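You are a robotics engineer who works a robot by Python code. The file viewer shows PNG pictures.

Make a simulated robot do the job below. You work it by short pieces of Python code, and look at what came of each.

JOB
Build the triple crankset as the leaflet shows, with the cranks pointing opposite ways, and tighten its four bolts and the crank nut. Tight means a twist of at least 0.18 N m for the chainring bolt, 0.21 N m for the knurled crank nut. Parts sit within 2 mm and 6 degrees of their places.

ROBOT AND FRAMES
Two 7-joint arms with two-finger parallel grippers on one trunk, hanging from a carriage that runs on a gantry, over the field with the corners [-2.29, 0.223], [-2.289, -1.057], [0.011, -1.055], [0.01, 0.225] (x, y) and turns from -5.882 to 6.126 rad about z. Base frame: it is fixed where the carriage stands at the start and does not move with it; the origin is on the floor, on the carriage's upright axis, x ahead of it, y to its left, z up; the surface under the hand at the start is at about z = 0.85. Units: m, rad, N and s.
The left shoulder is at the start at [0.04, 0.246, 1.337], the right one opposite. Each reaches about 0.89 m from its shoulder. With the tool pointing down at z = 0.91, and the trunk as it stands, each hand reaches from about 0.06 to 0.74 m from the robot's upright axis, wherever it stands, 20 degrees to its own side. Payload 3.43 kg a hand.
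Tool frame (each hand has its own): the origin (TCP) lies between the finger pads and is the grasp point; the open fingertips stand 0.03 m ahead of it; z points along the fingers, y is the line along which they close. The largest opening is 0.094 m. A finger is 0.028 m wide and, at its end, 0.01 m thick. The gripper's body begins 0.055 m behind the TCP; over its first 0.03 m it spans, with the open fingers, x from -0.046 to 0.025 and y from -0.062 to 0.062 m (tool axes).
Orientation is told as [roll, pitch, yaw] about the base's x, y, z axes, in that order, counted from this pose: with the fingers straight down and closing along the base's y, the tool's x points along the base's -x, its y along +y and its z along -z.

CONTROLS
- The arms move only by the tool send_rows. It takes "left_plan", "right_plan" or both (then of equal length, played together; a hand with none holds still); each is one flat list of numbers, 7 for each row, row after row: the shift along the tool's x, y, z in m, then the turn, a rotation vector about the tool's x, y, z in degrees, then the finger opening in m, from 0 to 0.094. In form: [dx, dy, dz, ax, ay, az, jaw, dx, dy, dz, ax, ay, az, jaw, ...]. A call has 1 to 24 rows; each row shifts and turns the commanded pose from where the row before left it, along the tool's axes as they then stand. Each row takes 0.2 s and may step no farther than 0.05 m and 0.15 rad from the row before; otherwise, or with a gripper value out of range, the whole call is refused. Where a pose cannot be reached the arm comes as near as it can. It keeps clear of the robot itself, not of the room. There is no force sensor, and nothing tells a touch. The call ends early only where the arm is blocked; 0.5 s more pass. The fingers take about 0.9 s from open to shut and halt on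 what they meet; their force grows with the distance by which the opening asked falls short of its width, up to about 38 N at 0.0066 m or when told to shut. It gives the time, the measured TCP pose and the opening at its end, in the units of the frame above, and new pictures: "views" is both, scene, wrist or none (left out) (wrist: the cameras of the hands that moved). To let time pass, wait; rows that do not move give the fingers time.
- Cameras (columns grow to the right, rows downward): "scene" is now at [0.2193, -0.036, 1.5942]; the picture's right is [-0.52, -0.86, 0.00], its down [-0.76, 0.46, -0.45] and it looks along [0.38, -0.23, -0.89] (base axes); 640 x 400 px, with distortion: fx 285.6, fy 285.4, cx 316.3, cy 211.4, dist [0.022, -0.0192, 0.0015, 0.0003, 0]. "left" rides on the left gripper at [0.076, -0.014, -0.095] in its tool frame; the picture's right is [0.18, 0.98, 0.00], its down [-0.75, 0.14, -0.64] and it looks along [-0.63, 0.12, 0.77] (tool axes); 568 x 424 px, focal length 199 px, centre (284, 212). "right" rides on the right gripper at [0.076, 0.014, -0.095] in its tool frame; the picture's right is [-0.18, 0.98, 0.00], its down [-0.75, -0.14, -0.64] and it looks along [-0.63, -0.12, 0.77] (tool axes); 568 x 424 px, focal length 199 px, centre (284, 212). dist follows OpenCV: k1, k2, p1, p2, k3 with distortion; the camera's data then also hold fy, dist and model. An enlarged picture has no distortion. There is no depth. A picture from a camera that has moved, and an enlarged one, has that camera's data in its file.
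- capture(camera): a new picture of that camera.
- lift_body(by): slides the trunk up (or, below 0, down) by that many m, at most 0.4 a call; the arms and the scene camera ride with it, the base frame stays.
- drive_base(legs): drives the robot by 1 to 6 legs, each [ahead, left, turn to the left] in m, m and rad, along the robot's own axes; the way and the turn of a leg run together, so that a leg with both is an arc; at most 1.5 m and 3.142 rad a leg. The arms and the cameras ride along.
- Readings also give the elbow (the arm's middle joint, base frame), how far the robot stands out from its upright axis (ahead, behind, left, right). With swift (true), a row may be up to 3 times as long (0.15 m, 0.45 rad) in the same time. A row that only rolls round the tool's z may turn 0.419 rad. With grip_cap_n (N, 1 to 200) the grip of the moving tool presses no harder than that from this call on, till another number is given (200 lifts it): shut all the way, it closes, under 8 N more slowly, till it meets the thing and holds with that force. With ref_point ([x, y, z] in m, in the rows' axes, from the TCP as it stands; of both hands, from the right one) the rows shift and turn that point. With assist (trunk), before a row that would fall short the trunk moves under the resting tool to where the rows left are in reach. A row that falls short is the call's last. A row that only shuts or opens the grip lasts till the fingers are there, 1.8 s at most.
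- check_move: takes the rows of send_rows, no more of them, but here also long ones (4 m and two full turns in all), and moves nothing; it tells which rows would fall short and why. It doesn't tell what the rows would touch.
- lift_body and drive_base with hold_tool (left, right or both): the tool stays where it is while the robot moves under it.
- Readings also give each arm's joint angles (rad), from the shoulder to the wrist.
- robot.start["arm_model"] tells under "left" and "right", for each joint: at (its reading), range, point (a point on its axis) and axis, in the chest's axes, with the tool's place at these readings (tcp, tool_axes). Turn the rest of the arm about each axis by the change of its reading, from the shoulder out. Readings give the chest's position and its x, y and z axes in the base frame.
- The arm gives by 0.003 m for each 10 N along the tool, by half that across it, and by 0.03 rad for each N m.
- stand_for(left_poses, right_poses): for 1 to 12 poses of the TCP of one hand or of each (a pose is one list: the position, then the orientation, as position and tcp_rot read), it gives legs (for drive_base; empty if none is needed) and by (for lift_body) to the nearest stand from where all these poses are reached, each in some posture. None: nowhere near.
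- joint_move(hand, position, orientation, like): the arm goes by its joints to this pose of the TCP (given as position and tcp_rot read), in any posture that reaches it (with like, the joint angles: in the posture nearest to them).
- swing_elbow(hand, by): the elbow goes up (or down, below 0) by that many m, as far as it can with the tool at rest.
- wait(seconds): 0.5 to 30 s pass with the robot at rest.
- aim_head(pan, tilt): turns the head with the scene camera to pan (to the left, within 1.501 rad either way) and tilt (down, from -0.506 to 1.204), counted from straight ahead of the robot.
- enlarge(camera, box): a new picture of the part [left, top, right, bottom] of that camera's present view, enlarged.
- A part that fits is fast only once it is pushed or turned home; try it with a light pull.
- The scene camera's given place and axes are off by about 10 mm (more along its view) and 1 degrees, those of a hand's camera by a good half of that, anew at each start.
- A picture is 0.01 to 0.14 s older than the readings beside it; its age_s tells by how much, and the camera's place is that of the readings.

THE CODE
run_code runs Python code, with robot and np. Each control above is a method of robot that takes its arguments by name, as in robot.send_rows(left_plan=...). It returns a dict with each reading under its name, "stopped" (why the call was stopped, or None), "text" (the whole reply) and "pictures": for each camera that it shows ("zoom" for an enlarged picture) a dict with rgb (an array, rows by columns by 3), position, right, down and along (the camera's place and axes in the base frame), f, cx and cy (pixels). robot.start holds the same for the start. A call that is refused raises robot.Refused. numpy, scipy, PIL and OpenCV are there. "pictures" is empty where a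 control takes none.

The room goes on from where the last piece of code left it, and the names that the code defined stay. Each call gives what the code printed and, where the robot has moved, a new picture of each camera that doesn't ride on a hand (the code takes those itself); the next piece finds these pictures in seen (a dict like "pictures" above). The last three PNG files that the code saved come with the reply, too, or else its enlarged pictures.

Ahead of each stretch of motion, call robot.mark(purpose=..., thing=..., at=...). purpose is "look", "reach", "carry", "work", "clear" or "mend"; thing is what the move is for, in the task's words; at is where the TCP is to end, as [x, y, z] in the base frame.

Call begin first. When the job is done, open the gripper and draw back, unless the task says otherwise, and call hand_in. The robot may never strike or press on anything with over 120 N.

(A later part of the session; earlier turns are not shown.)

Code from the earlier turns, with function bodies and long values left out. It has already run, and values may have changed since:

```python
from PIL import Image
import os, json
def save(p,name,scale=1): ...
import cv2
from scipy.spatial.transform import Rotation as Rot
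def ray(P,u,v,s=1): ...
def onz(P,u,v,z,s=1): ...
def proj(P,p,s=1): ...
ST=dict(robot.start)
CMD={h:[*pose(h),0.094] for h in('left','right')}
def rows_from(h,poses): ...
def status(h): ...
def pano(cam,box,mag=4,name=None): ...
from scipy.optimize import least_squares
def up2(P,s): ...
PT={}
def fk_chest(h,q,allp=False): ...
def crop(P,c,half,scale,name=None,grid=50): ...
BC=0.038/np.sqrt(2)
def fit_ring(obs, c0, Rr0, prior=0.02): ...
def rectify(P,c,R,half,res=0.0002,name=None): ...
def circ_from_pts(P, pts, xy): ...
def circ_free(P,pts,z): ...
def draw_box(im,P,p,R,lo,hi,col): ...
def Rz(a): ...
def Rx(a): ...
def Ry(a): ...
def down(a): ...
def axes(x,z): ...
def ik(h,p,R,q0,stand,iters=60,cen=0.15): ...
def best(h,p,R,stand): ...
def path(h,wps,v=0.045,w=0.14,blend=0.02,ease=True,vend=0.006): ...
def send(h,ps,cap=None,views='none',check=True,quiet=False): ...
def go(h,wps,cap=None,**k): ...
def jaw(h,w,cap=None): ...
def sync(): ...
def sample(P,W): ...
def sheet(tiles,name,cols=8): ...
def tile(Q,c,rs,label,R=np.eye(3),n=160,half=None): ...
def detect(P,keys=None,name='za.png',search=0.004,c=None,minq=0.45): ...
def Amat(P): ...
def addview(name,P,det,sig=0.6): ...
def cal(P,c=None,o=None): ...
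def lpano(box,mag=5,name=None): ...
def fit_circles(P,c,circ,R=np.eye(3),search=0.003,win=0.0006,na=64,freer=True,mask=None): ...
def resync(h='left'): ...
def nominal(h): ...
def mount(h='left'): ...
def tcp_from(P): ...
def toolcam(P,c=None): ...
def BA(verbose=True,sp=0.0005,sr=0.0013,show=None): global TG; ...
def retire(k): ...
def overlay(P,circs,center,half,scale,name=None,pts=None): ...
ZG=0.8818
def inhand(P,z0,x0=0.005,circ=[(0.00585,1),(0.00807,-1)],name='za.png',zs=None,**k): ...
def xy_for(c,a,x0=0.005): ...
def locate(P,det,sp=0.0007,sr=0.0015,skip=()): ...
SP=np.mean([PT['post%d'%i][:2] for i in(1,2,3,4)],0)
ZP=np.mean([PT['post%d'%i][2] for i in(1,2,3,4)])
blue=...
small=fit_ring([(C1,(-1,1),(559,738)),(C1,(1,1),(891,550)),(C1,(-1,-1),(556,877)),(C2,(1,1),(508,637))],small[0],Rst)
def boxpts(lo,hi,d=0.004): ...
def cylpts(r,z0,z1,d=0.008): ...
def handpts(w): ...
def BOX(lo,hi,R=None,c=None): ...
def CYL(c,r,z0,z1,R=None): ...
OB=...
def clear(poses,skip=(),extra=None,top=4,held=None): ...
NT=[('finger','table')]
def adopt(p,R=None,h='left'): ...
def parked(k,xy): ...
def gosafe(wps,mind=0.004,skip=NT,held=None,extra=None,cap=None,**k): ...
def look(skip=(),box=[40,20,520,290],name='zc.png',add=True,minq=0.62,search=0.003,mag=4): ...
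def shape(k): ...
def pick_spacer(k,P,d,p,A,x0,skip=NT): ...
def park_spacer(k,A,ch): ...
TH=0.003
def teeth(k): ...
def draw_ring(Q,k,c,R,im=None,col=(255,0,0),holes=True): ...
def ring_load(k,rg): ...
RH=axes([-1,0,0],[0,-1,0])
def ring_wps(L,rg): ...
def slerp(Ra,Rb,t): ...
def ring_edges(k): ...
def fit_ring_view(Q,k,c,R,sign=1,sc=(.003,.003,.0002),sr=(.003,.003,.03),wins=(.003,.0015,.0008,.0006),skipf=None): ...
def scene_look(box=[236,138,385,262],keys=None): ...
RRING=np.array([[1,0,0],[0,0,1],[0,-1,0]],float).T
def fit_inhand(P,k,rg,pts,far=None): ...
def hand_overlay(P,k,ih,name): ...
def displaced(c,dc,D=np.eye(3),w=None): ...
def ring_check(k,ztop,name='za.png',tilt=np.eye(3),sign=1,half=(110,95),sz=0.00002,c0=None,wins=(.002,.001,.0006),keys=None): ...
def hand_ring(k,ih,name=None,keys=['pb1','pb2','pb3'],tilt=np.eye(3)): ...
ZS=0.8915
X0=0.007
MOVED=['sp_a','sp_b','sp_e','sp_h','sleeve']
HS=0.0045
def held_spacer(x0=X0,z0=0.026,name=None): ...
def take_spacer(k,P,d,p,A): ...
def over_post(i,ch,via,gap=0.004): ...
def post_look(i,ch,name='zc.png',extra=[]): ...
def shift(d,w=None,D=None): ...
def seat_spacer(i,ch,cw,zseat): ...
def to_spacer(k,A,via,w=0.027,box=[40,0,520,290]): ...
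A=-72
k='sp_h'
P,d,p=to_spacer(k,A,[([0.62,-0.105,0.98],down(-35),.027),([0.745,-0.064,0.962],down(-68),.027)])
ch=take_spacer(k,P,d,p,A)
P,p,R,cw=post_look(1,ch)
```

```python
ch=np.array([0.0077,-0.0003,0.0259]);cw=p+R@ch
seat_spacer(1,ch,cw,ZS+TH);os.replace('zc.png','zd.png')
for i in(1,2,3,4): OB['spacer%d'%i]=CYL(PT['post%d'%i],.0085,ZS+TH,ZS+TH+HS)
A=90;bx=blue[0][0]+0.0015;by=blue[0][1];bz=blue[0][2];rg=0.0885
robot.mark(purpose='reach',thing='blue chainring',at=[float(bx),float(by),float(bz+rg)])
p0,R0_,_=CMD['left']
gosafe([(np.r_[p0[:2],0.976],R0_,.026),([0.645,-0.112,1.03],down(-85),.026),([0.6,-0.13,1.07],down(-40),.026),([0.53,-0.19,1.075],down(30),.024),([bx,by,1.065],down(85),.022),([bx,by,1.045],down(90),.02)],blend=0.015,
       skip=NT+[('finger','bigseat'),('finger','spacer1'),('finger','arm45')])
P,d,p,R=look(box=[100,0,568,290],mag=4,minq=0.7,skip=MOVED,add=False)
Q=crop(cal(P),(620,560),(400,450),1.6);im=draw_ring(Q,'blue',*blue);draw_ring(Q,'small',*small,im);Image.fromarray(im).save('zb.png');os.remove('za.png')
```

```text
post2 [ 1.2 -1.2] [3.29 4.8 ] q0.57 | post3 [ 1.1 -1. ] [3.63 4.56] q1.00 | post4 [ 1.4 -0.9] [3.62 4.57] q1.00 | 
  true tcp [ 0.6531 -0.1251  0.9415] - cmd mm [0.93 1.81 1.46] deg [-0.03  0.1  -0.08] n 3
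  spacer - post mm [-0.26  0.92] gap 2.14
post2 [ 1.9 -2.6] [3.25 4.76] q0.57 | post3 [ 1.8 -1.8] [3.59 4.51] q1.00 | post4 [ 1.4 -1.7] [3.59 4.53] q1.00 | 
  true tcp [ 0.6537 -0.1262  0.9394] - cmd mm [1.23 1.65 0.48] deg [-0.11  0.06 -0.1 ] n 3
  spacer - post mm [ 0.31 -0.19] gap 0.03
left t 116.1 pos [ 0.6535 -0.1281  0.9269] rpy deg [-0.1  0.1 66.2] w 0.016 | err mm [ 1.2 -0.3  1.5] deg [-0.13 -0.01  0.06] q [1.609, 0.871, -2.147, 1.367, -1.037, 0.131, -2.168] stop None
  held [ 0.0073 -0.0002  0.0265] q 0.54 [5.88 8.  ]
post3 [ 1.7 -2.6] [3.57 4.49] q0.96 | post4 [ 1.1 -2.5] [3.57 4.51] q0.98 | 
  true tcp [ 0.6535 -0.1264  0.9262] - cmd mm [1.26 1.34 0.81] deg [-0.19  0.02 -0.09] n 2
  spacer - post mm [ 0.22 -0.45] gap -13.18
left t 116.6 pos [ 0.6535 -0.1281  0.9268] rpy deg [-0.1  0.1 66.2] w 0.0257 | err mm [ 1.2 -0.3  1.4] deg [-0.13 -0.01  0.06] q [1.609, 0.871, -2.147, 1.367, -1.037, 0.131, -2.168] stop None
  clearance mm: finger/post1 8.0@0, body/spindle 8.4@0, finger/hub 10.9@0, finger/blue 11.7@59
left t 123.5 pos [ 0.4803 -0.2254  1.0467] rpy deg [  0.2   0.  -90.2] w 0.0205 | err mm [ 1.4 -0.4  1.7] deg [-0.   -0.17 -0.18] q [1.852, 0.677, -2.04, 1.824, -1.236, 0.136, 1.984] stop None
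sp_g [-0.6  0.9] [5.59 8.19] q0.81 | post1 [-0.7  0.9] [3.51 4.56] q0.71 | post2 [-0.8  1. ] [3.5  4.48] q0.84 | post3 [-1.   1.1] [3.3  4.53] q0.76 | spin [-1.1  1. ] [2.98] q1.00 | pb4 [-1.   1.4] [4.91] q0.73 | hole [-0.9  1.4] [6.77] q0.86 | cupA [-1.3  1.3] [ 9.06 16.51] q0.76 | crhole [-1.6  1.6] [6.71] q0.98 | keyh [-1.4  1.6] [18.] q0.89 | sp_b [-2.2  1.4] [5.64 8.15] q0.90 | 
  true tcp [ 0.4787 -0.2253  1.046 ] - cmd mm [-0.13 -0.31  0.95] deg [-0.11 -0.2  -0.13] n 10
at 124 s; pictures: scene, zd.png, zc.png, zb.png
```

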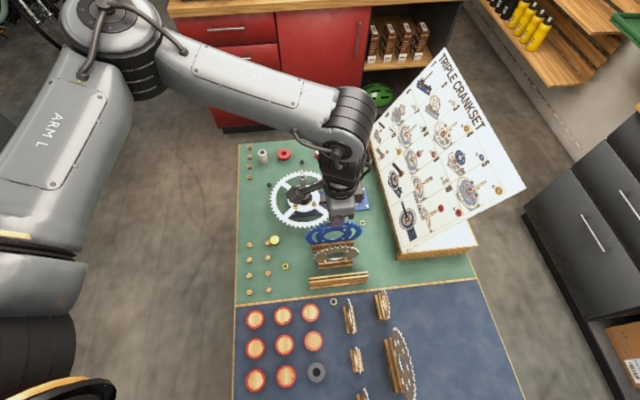

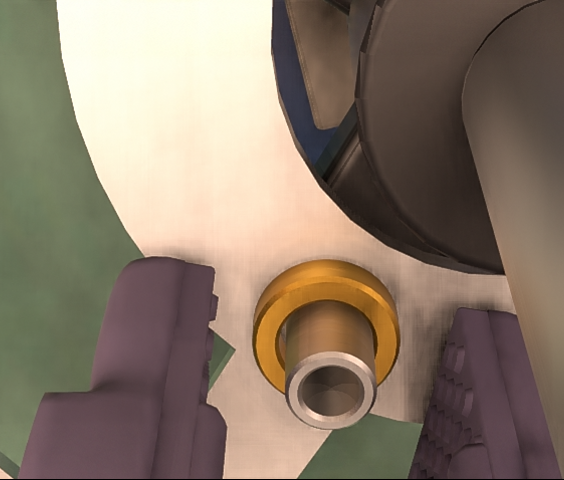

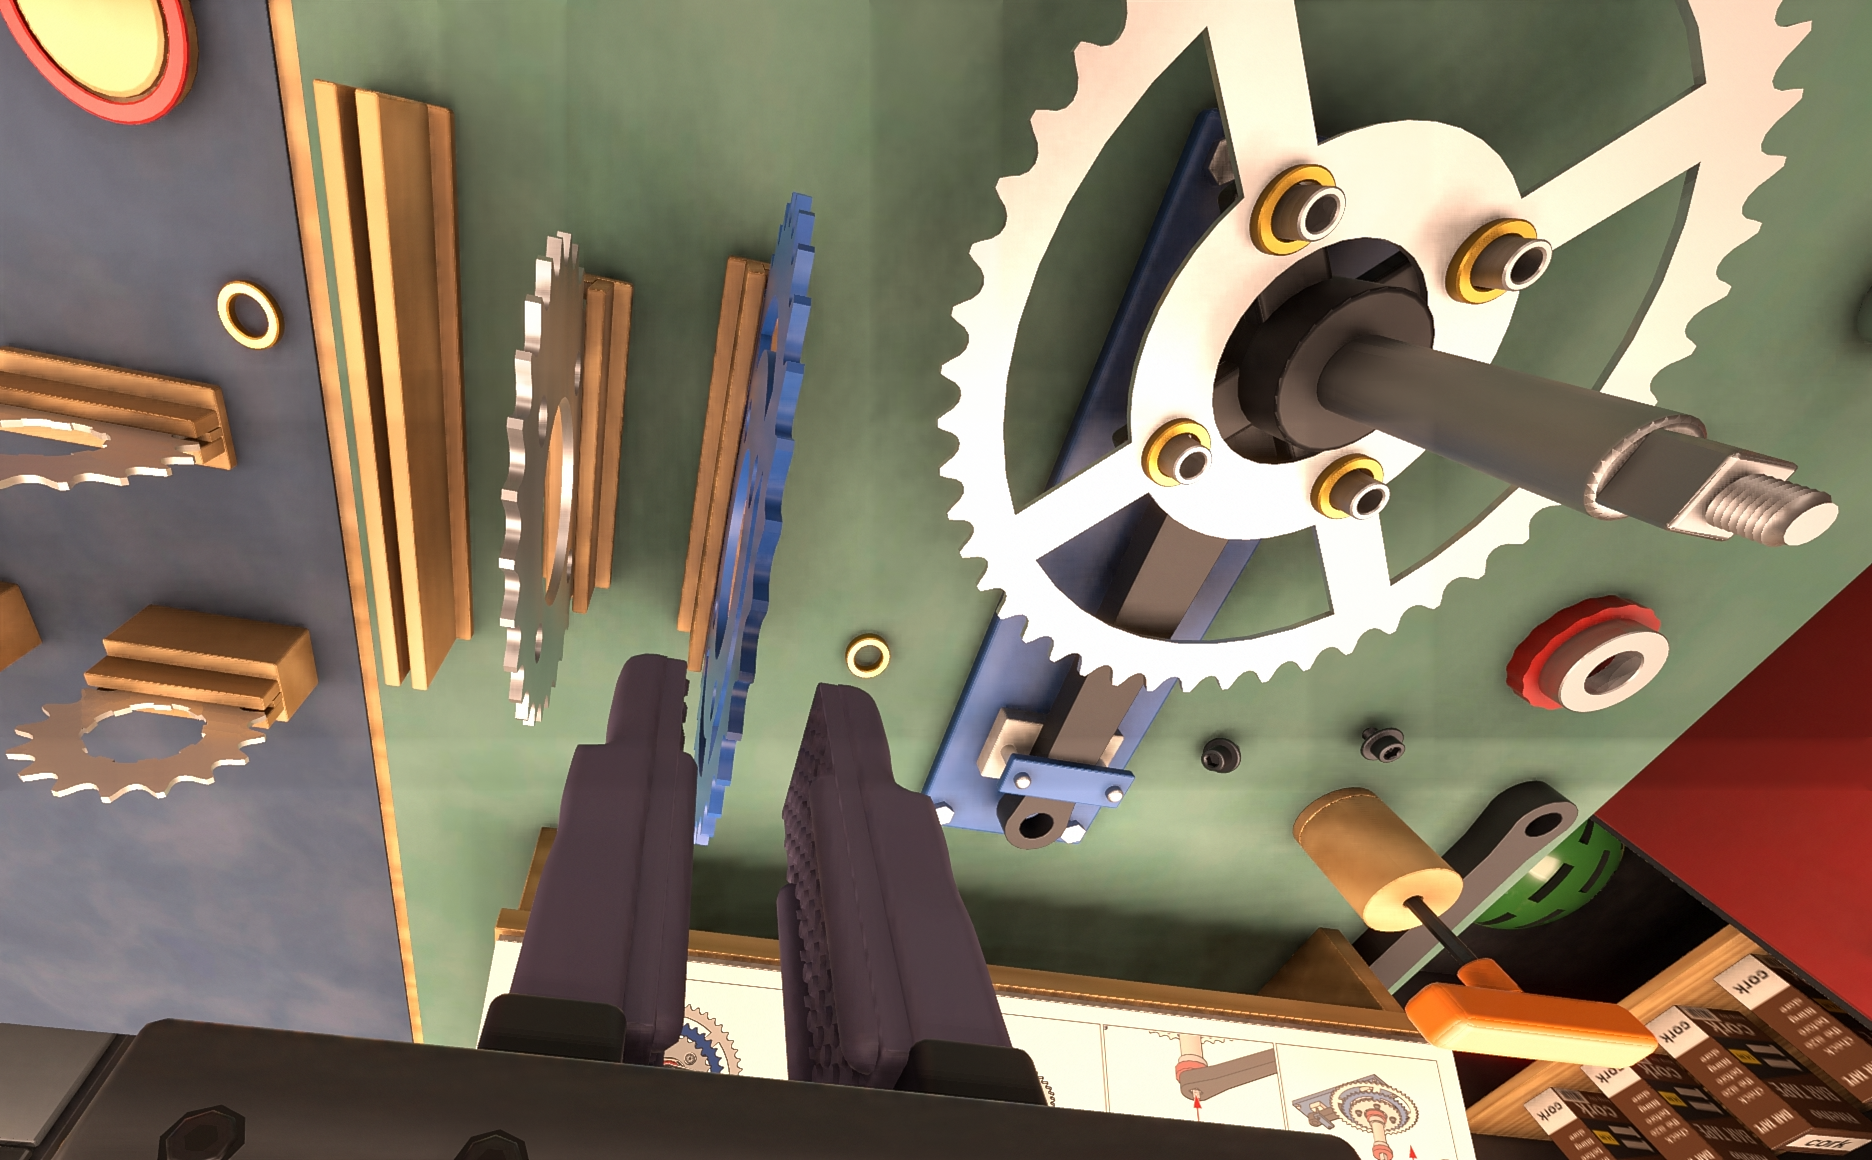

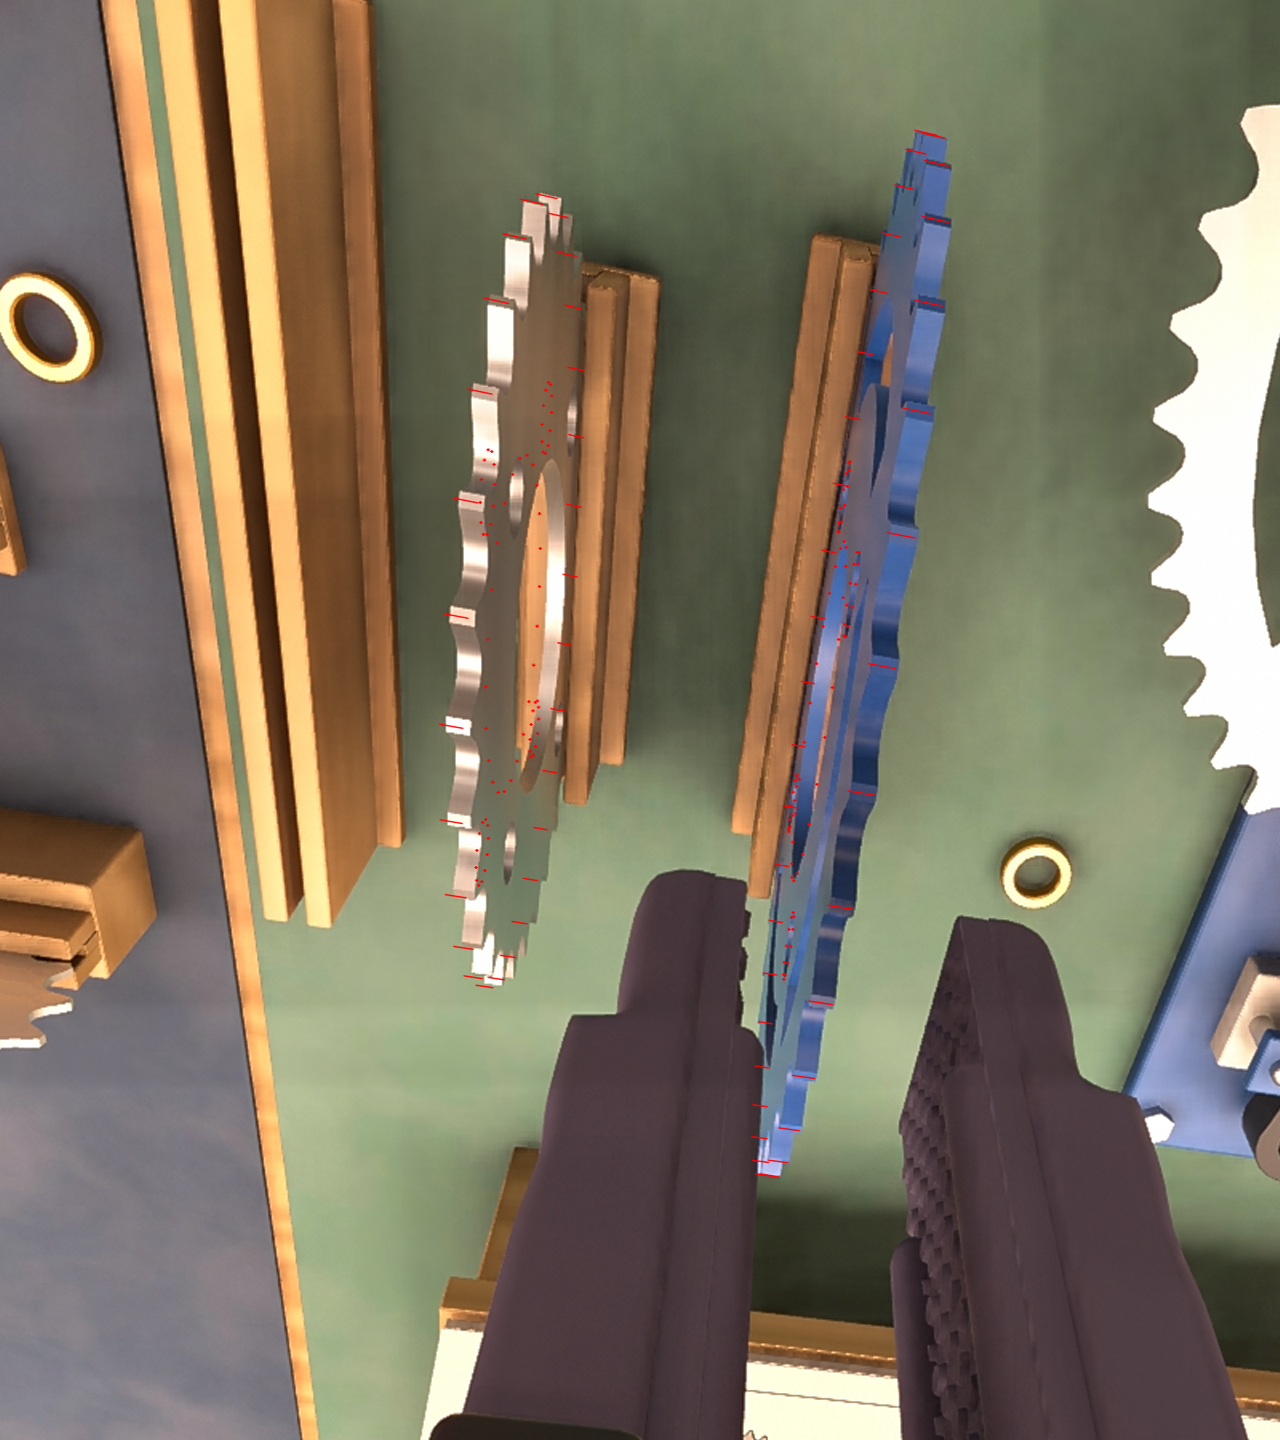

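```python
Qt=toolcam(P)
def onx(Q,u,v,x):
    o,d_=ray(Q,u,v);return o+d_*(x-o[0])/d_[0]
for nm,uv in{'tip inner':(686,662),'tip outer':(622,668),'before step':(605,744),'step outer':(577,745),'thick end':(543,890),'base outer':(511,994),'ridge start':(690,753),'ridge top':(697,768),
  'R tip inner':(820,684),'R tip outer':(876,702),'R before step':(896,786),'R step outer':(930,797),'R thick end':(968,912),'R base':(998,1045)}.items():
    q=onx(Qt,*uv,0.0137);print(nm,'y from pad mm',round((abs(q[1])-0.01)*1000,1),'z',round(q[2]*1000,1))
save(crop(P,(760,830),(280,220),3),'za.png')
```

```text
tip inner y from pad mm 1.4 z 29.0
tip outer y from pad mm 11.5 z 23.5
before step y from pad mm 11.5 z 1.5
step outer y from pad mm 15.2 z 0.3
thick end y from pad mm 14.7 z -28.3
base outer y from pad mm 15.1 z -42.8
ridge start y from pad mm -0.3 z 2.4
ridge top y from pad mm -1.4 z -1.0
R tip inner y from pad mm 1.4 z 28.9
R tip outer y from pad mm 10.8 z 25.7
R before step y from pad mm 10.4 z 1.7
R step outer y from pad mm 15.2 z 0.2
R thick end y from pad mm 15.4 z -23.1
R base y from pad mm 14.0 z -42.6
at 124 s; pictures: za.png
```

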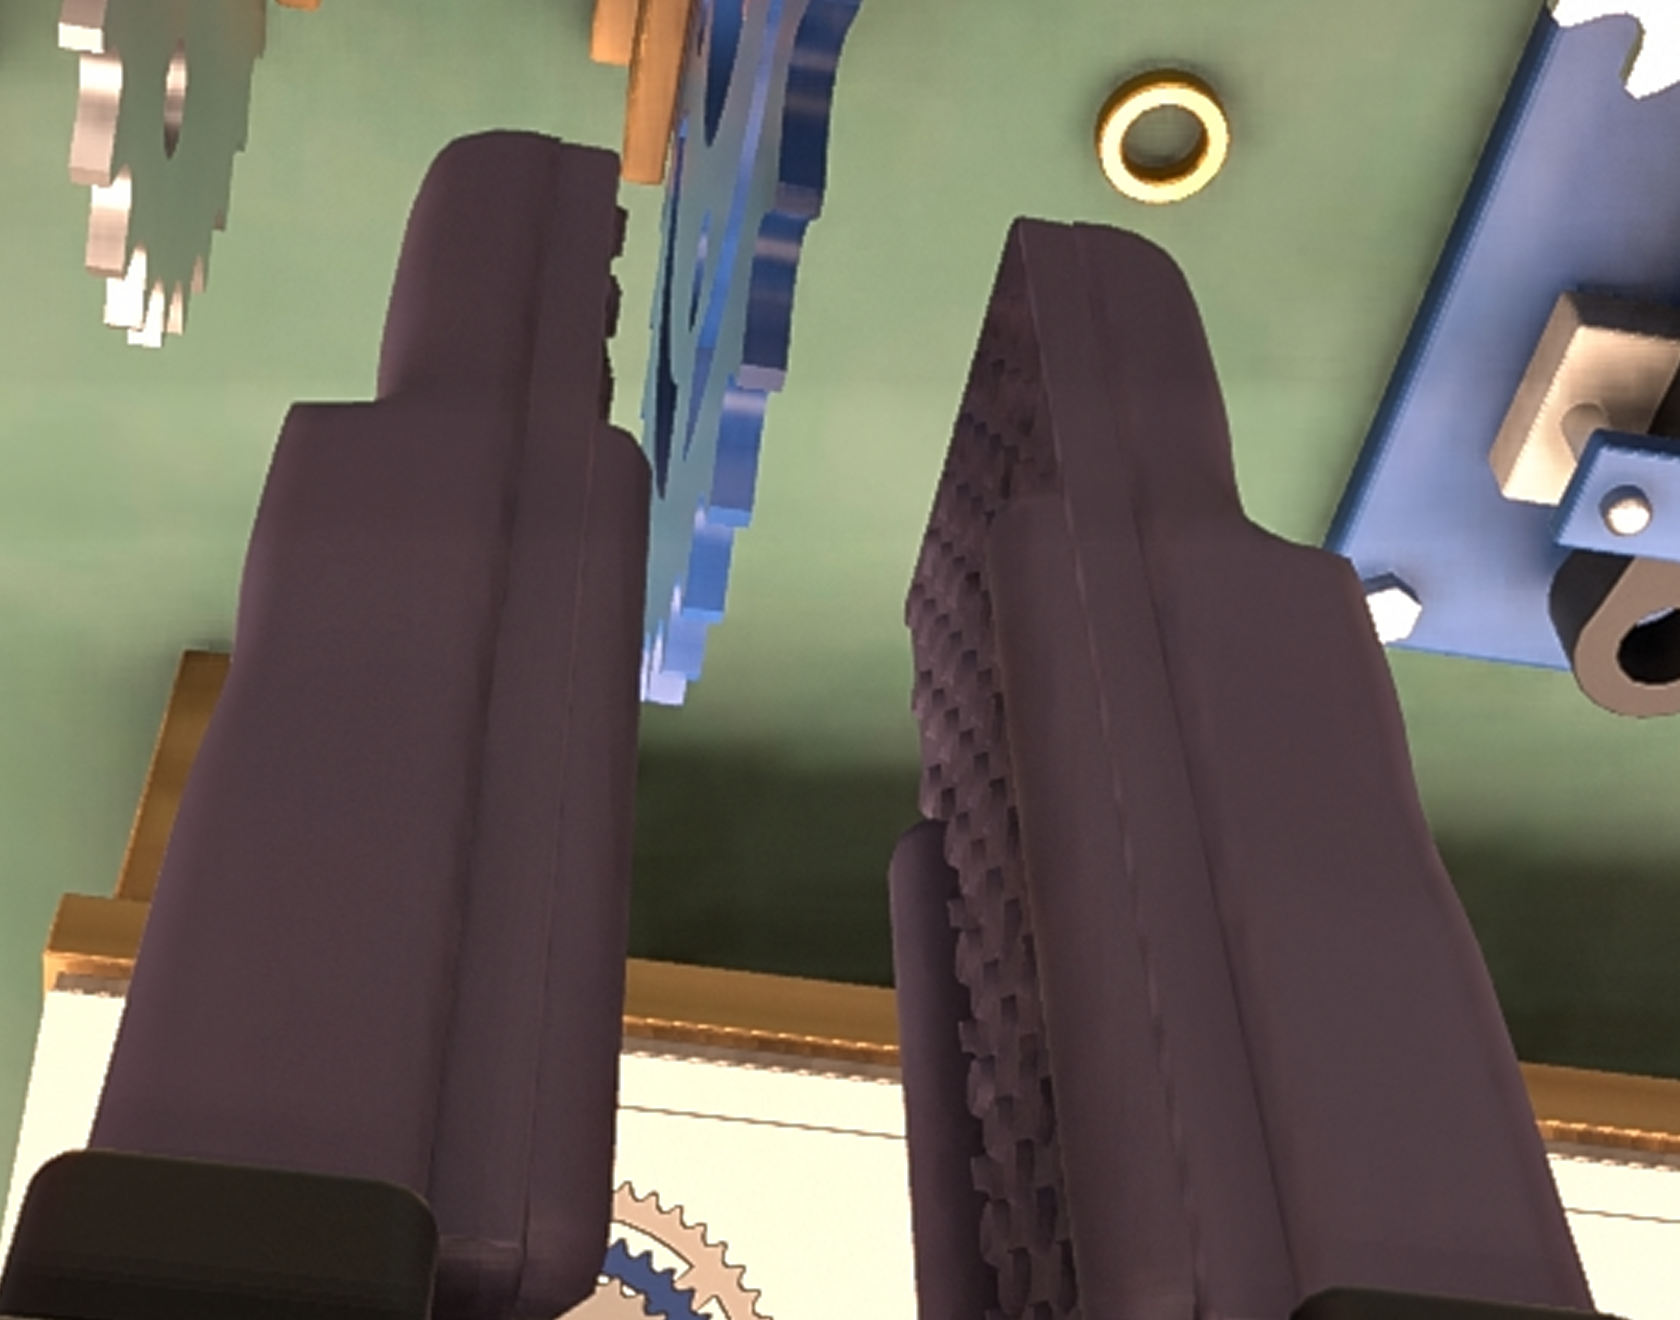

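```python
FING=np.vstack([boxpts([-.014,0,.001],[.014,.0115,.03],.003),boxpts([-.014,0,-.05],[.014,.0157,.001],.004),boxpts([-.016,0,-.07],[.016,.016,-.05])])
adopt(p);rg=0.0875;R0_=down(90);TILT=4.0;RHt=Rx(TILT)@RH
gosafe([([bx,by,bz+rg],R0_,0.014)],skip=NT+['blue'],v=0.02,vend=0.004)
jaw('left',0.0,cap=200)
Pg=lpano([150,0,400,290],4,'zb.png')
assert 0.0005<ST['left_width']<0.004
del OB['blue']
robot.mark(purpose='carry',thing='blue chainring',at=[float(SP[0]),float(SP[1]+rg),0.915])
L=[([bx,by,0.985],R0_),([bx+0.008,by+0.008,1.05],slerp(R0_,RHt,0.12)),([0.535,-0.19,1.095],slerp(R0_,RHt,0.5)),([0.595,-0.166,1.08],slerp(R0_,RHt,0.9)),([*SP,1.05],RHt),([*SP,0.99],RHt),([*SP,0.9215],RHt)]
ps=path('left',ring_wps(L,rg),blend=0.025,w=0.13);dd=clear(ps[2:],['bluestand']+[('load','post%d'%i) for i in(1,2,3,4)],ring_load('blue',rg),held=.003,top=6);assert dd>0.008
print(robot.check_move(left_plan=rows_from('left',ps[1::2]+[ps[-1]]))['text'])
send('left',ps)
Ph=lpano([150,0,450,290],5,'zc.png')
```

```text
clearance mm: finger/small 32.7@7, finger/bluestand 99.8@7, body/small 100.3@7, finger/bigseat 101.5@7
left t 125.0 pos [ 0.4792 -0.2247  1.0187] rpy deg [  0.2   0.  -90.2] w 0.0138 | err mm [ 0.3  0.3 -0.3] deg [-0.   -0.17 -0.18] q [1.796, 0.668, -2.054, 1.799, -1.199, 0.091, 1.972] stop None
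left t 125.8 pos [ 0.4792 -0.2247  1.0187] rpy deg [  0.2   0.  -90.2] w 0.0018 | err mm [ 0.3  0.3 -0.3] deg [-0.   -0.17 -0.18] q [1.794, 0.668, -2.054, 1.799, -1.199, 0.091, 1.972] stop None
  clearance mm: load/hub 10.6@20, finger/bigseat 15.9@20, load/spindle 17.3@17, load/spacer4 18.5@20, load/spacer3 18.5@20, load/bigseat 20.3@20
every row is in reach
left t 130.9 pos [ 0.6234 -0.0704  0.925 ] rpy deg [-85.8  -0.2  -0.2] w 0.0018 | err mm [-0.3  2.4 -2.6] deg [ 0.17 -0.17 -0.17] q [0.555, 1.201, -1.698, 1.286, 1.005, 0.621, 3.018] stop None
at 131 s; pictures: scene, zb.png, zc.png
```

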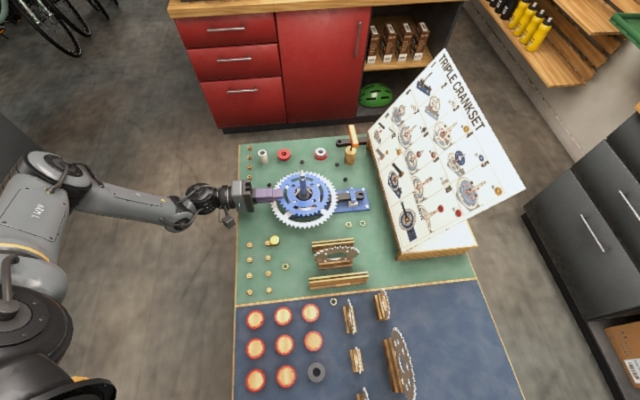

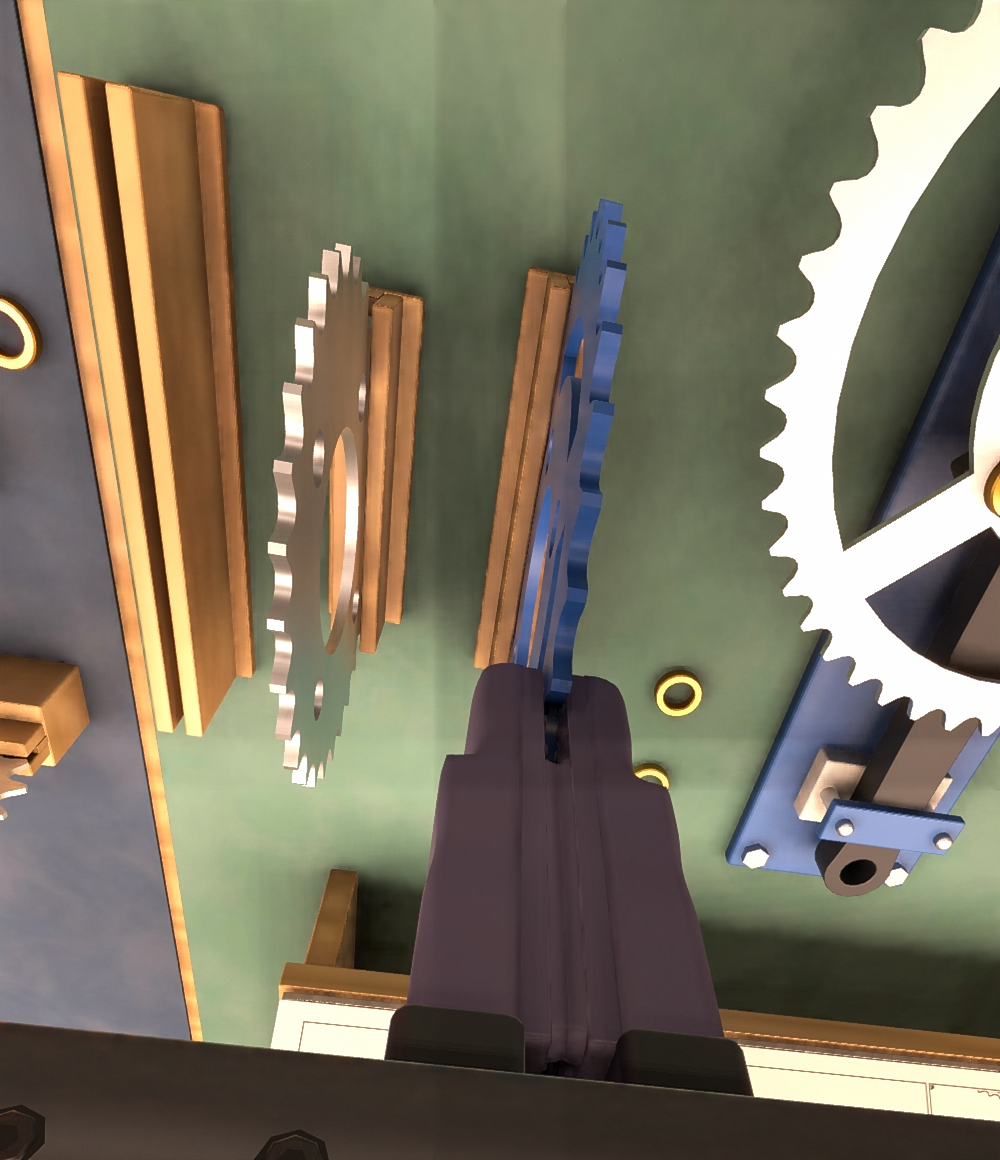

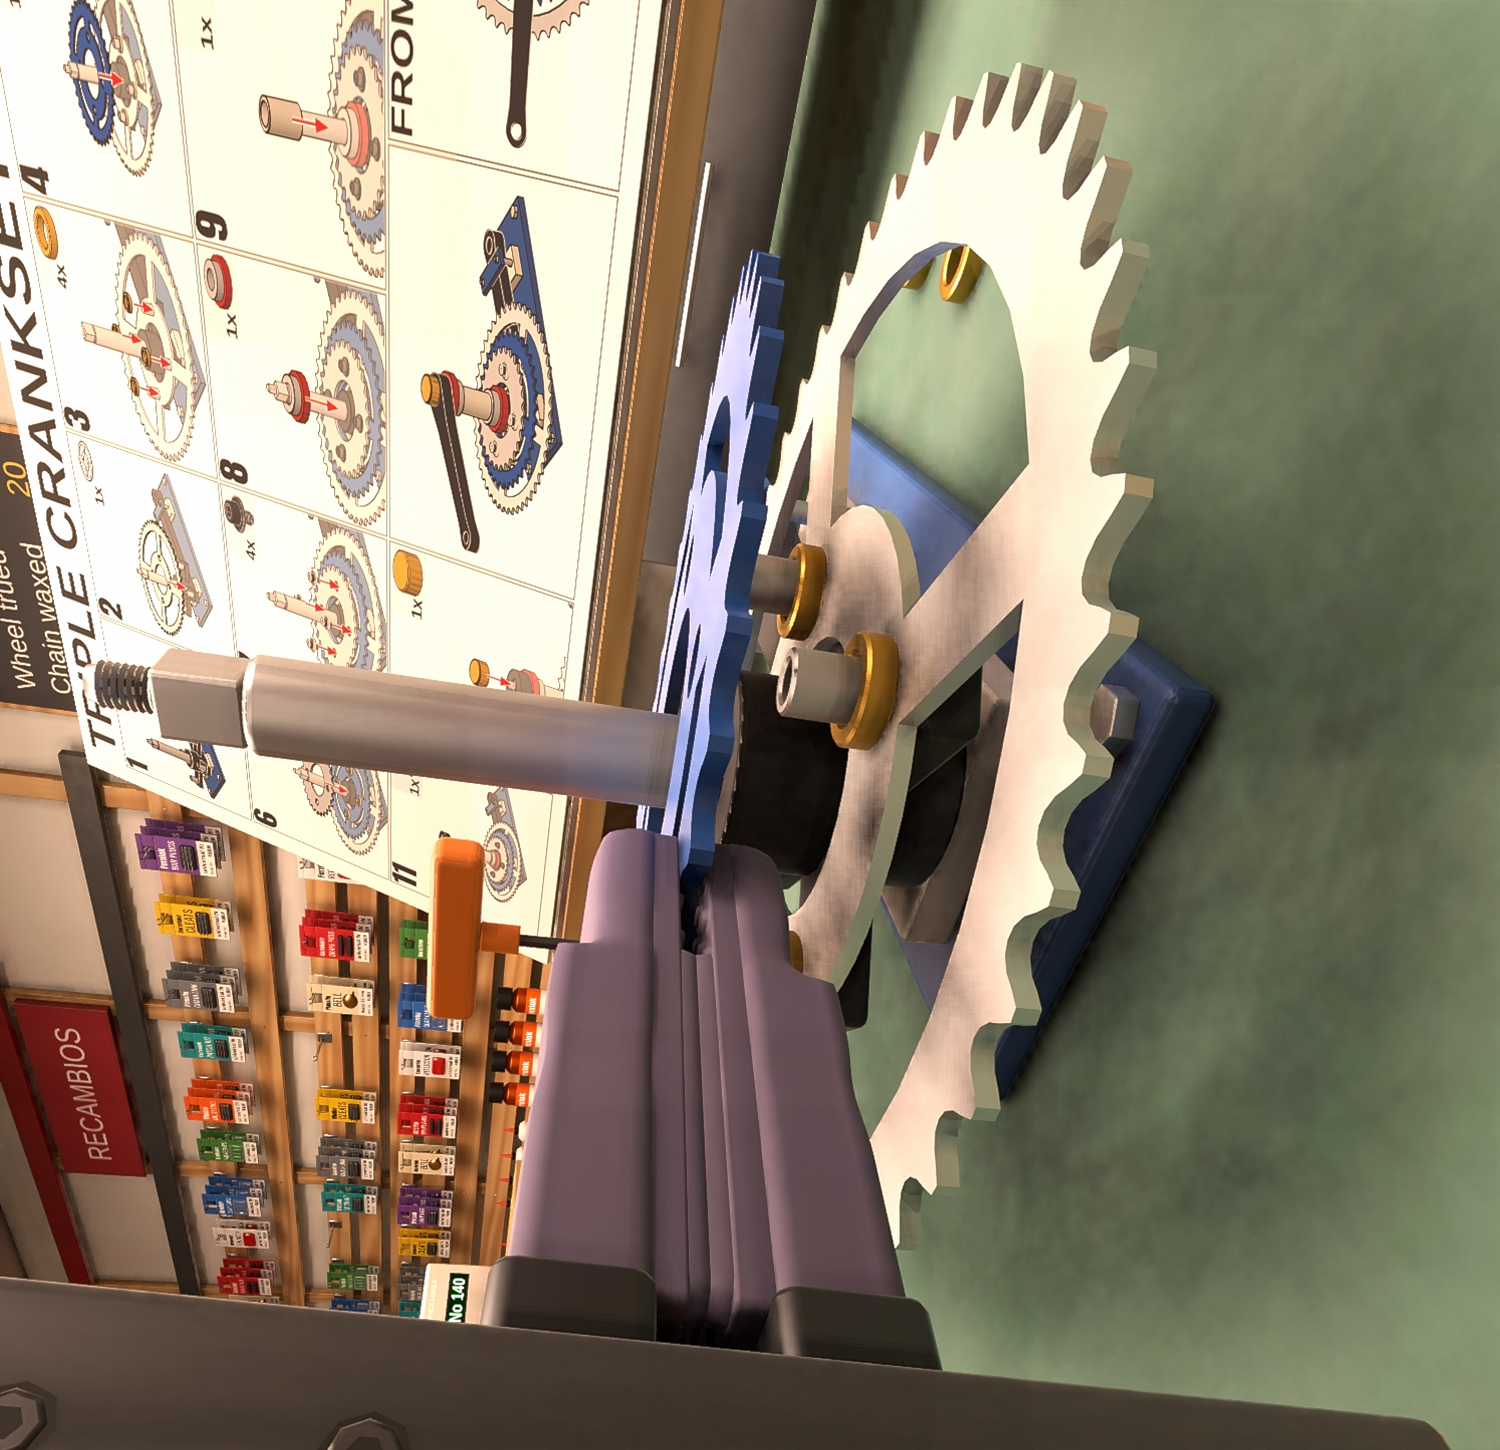

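```python
K1=crop(Ph,(740,570),(130,340),2.5,'za.png');K2=crop(Ph,(1060,680),(130,480),2,'zb.png')
c,yaw=ring_check('blue',0.922,name='zc.png',tilt=Rx(TILT),sign=0,wins=(.004,.003,.0015,.0008,.0006),half=(140,120))
```

```text
scene off [-0.1  0.4  0.2 -0.2  0.1  0. ]
  marks {'pb3': 0.1, 'spin': 0.1, 't1': 0.0, 't2': 0.1, 't3': 0.0, 't4': 0.1, 'crhole': 0.2, 'cupA': 0.0, 'cupB': 0.1}
  ring fit n 266 inliers 230 shift mm [-1.11  0.02  0.  ] deg [ 0.   -0.01 -0.35]
  ring - posts mm [-1.11  0.02] z 0.922 yaw -0.35
at 131 s; pictures: za.png, zb.png, zc.png
```

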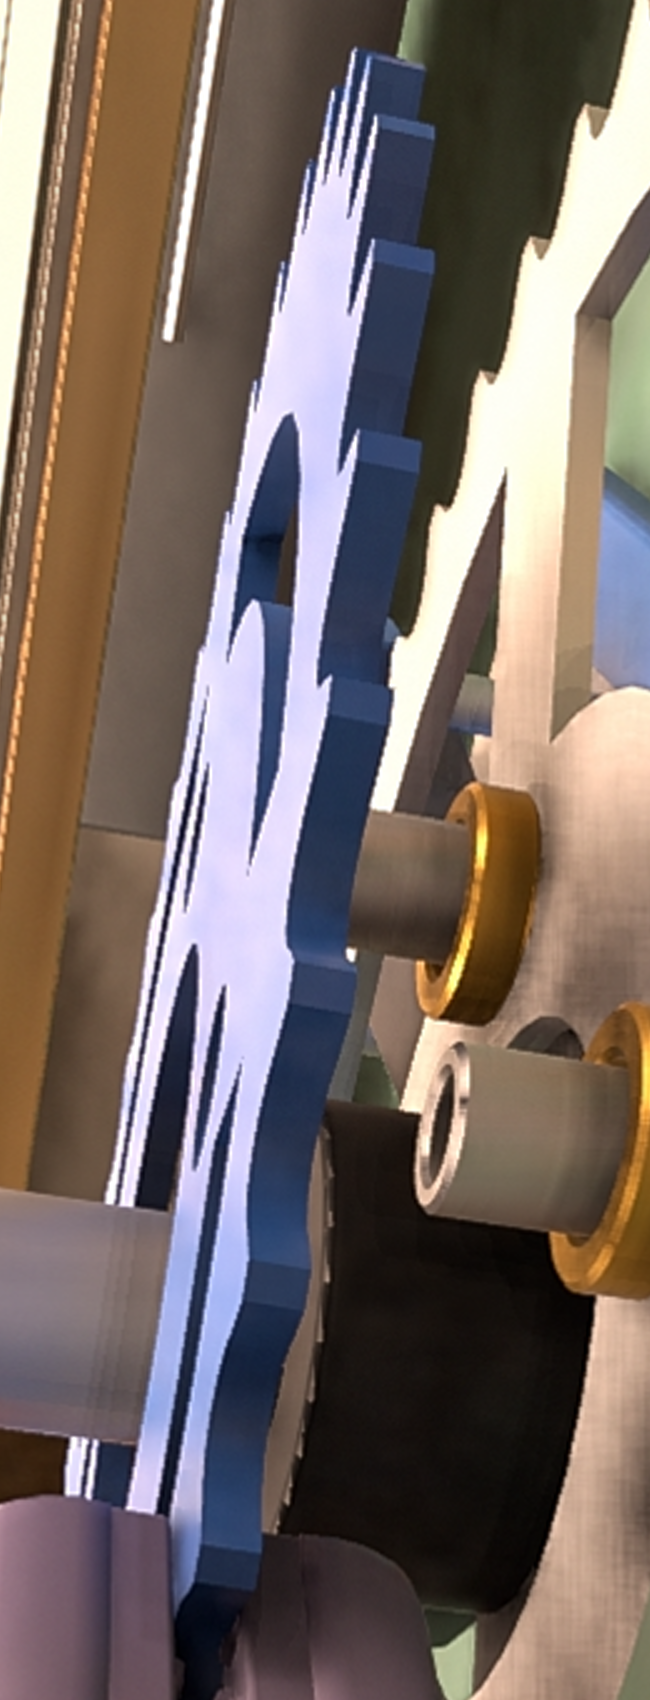

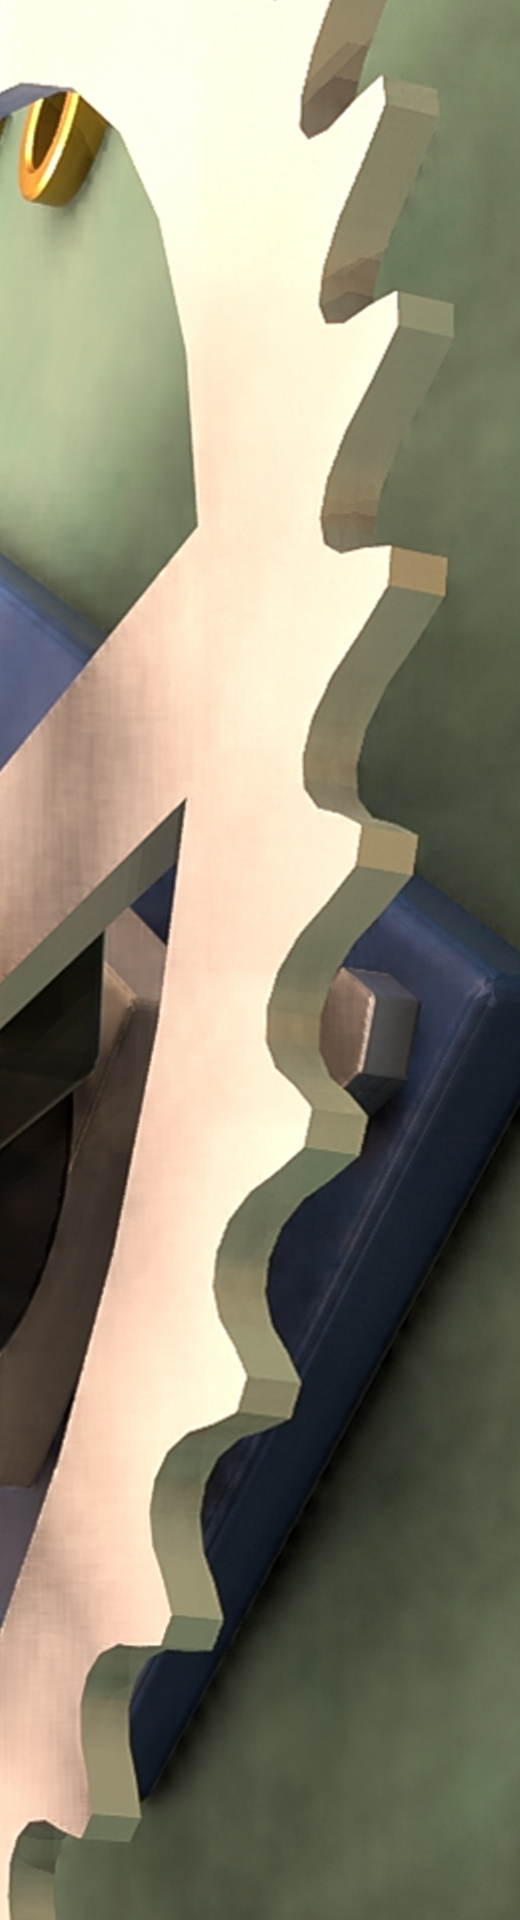

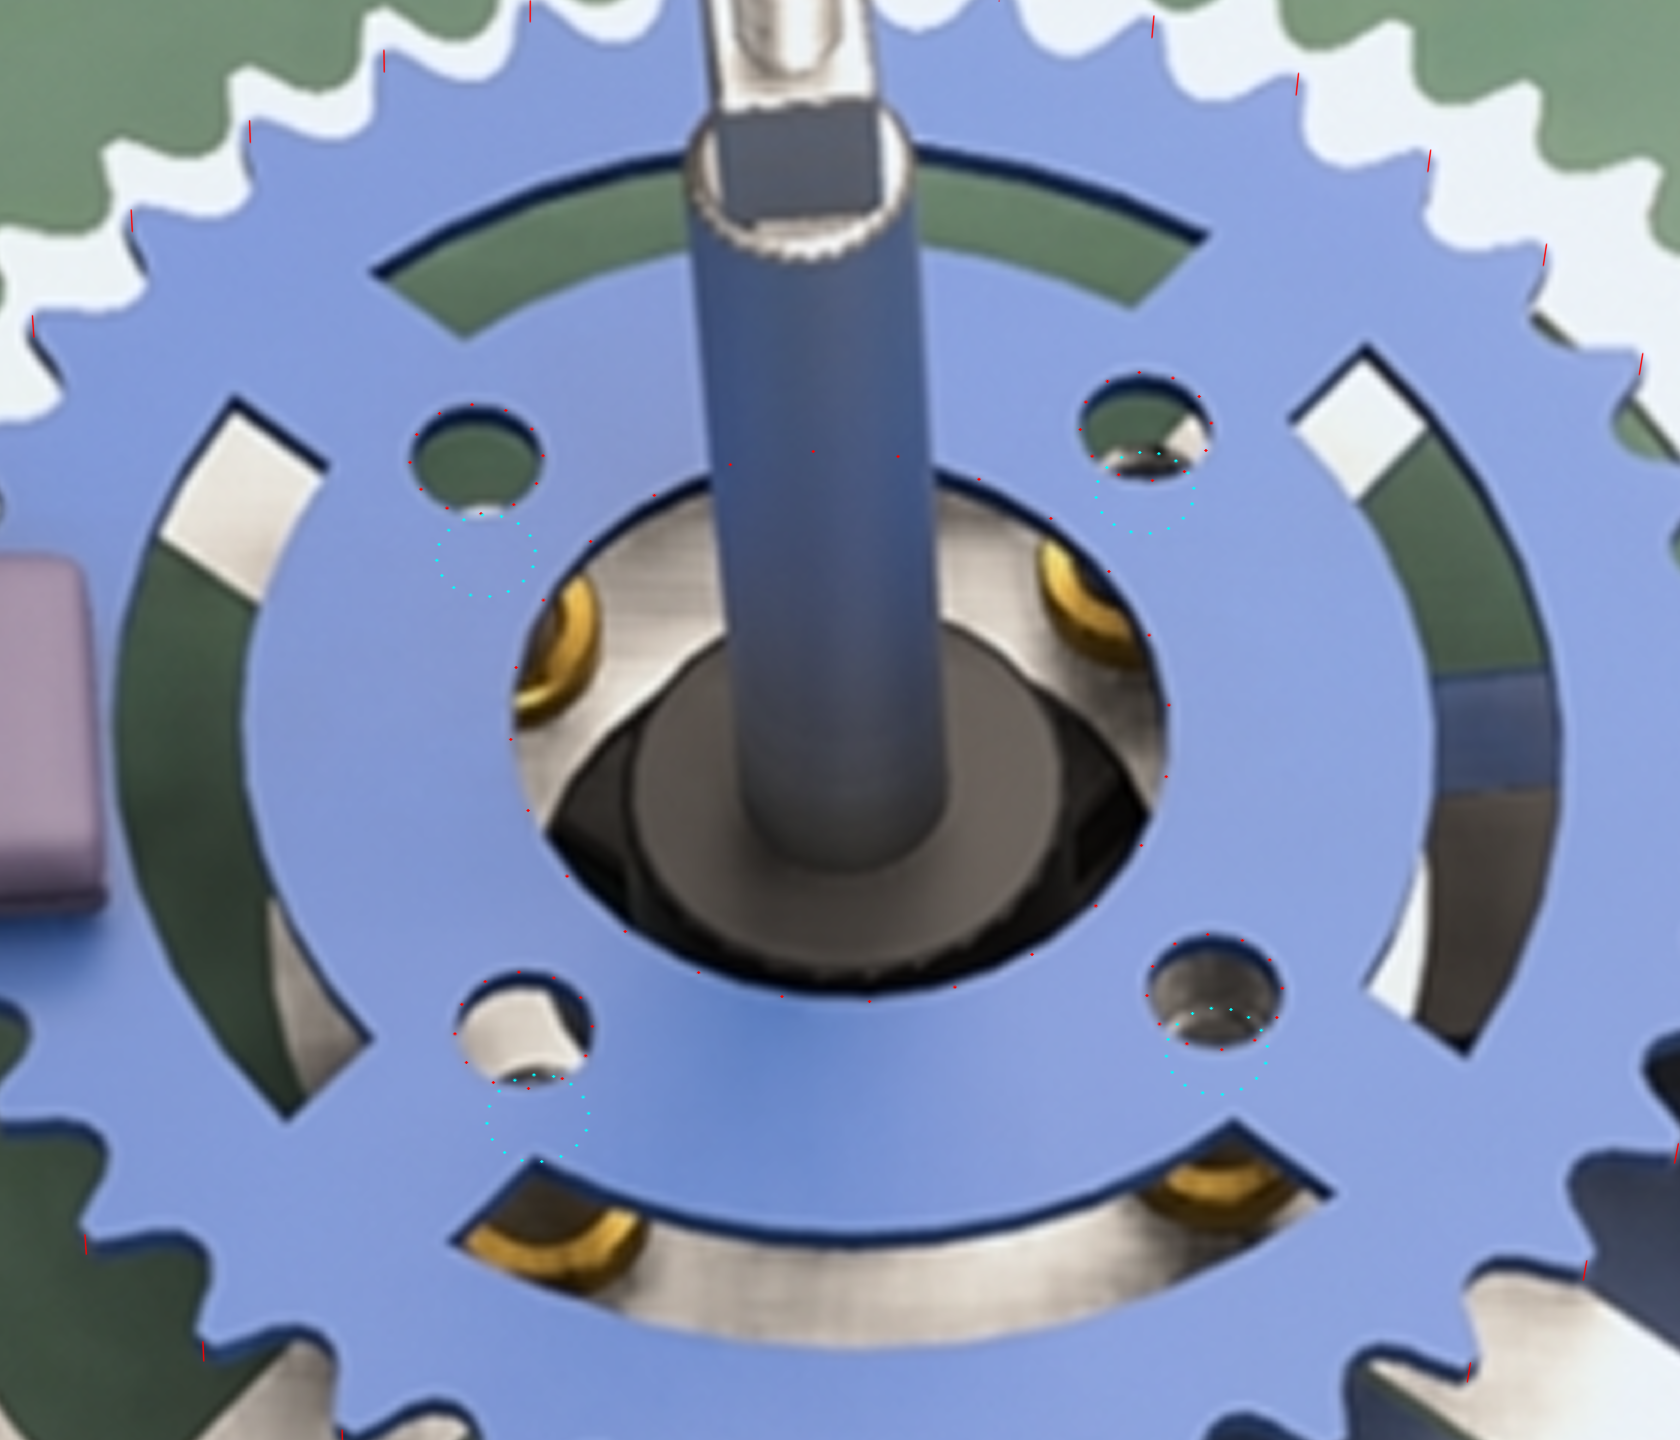

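```python
def uncrop(K,P,pts):
    s=K['f']/P['f'];pts=np.array(pts,float).reshape(-1,2)
    return np.stack([(pts[:,0]-K['cx'])/s+P['cx'],(pts[:,1]-K['cy'])/s+P['cy']],1)
bp=uncrop(K1,Ph,[(198,1565,258,1571),(247,1281,306,1289),(292,981,352,990),(329,694,390,705),(357,445,419,456),(371,251,433,263),(375,123,434,133)]).reshape(-1,4)
def fit_inhand(P,k,rg,pts,c0=None):
    Q=toolcam(P);T=teeth(k);c0=np.array([0,-TH/2,rg]);pts=np.array(pts,float)
    uv=proj(Q,c0+T@RRING.T);near=np.linalg.norm(c0+T@RRING.T-Q['position'],axis=1)
    i0=int(np.argmin(np.linalg.norm(uv-pts[0,:2],axis=1)+1e3*(near>np.linalg.norm(c0-Q['position']))));idx=[(i0+j)%len(T) for j in range(len(pts))]
    def res(x):
        R=cv2.Rodrigues(x[3:])[0]@RRING;c=c0+x[:3]
        return np.r_[(proj(Q,c+T[idx]@R.T)-pts[:,:2]).ravel()*2,(proj(Q,c+(T[idx]-[0,0,TH])@R.T)-pts[:,2:]).ravel()*2,x/[.003,.003,.003,.03,.02,.01]]
    s=least_squares(res,np.zeros(6),loss='soft_l1',x_scale=.001);x=s.x
    print('  in hand: teeth',idx,'shift mm',(x[:3]*1000).round(2),'deg',np.degrees(x[3:]).round(2),'rms',np.sqrt((s.fun[:-6]**2).mean()).round(1)/2)
    return c0+x[:3],cv2.Rodrigues(x[3:])[0]@RRING
ih=fit_inhand(Ph,'blue',rg,bp)
gp=uncrop(K2,Ph,[(385,93,438,104),(399,309,453,320),(390,566,446,577),(360,843,416,854),(308,1128,363,1137),(243,1394,297,1401),(167,1630,220,1634),(85,1826,137,1828)]).reshape(-1,2,2)
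BIGC=np.r_[SP+[0,0.00015],ZS+TH];Tb=BIGC+teeth('big')
uvb=proj(cal(Ph),Tb);i0=int(np.argmin(np.linalg.norm(uvb-gp[3,0],axis=1)+1e3*(Tb[:,1]<SP[1])));print(i0,uvb[i0],gp[3,0])
idx=[i0+3-j for j in range(8)]
def pnp(P,X,uv,sp=0.002,sr=0.003,sg=0.7):
    s=least_squares(lambda o:np.r_[((proj(cal(P,None,o),X)-uv)/sg).ravel(),o/np.repeat([sp,sr],3)],np.zeros(6),loss='soft_l1',x_scale=0.001);P['off']=s.x
    Q=cal(P);T=toolcam(P);R=Amat(Q)@Amat(T).T;p=Q['position']-R@T['position'];c=CMD['left']
    print('  true tcp',p,'- cmd mm',((p-c[0])*1000).round(2),'deg',np.degrees(Rot.from_matrix(R@c[1].T).as_rotvec()).round(2),'res px',np.linalg.norm(proj(Q,X)-uv,axis=1).round(1))
    return p,R
X=np.vstack([Tb[idx],Tb[idx]-[0,0,TH],PT['post2'],PT['spin']]);uv=np.vstack([gp[:,0],gp[:,1],uncrop(K1,Ph,[(441,1128)]),[(89,683)]])
pR=pnp(Ph,X,uv);hand_overlay(Ph,'blue',ih,'za.png')
def ring_world(pR,ih):
    c=pR[0]+pR[1]@ih[0];Rw=pR[1]@ih[1]@Rz(180)
    print('  ring by hand cam mm',((c[:2]-SP)*1000).round(2),'top z',round(c[2],4),'deg',np.degrees(Rot.from_matrix(Rw).as_rotvec()).round(2),'hole bottoms over posts mm',[round(((c+Rw@[i*BC,j*BC,-TH])[2]-ZP)*1000,1) for j in(-1,1) for i in(-1,1)])
    return c,Rw
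c,Rw=ring_world(pR,ih)
REF=(Ph,X[:8].tolist()+[X[-2].tolist(),X[-1].tolist()])
```

```text
in hand: teeth [28, 29, 30, 31, 32, 33, 34] shift mm [-0.31  0.46 -0.79] deg [-0.48 -0.25 -0.51] rms 0.6
16 [1106.936   619.9405] [1110.   621.5]
  true tcp [ 0.6232 -0.0735  0.9268] - cmd mm [-0.45 -0.67 -0.85] deg [ 0.24 -0.1  -0.33] res px [1.6 0.6 0.2 1.3 0.3 0.4 0.4 1.2 0.4 1.  0.5 0.7 0.9 0.4 0.7 0.7 2.  0.3]
  ring by hand cam mm [-0.63  0.07] top z 0.9214 deg [ 4.71  0.38 -0.06] hole bottoms over posts mm [np.float64(7.4), np.float64(7.0), np.float64(11.8), np.float64(11.4)]
at 131 s; pictures: za.png
```

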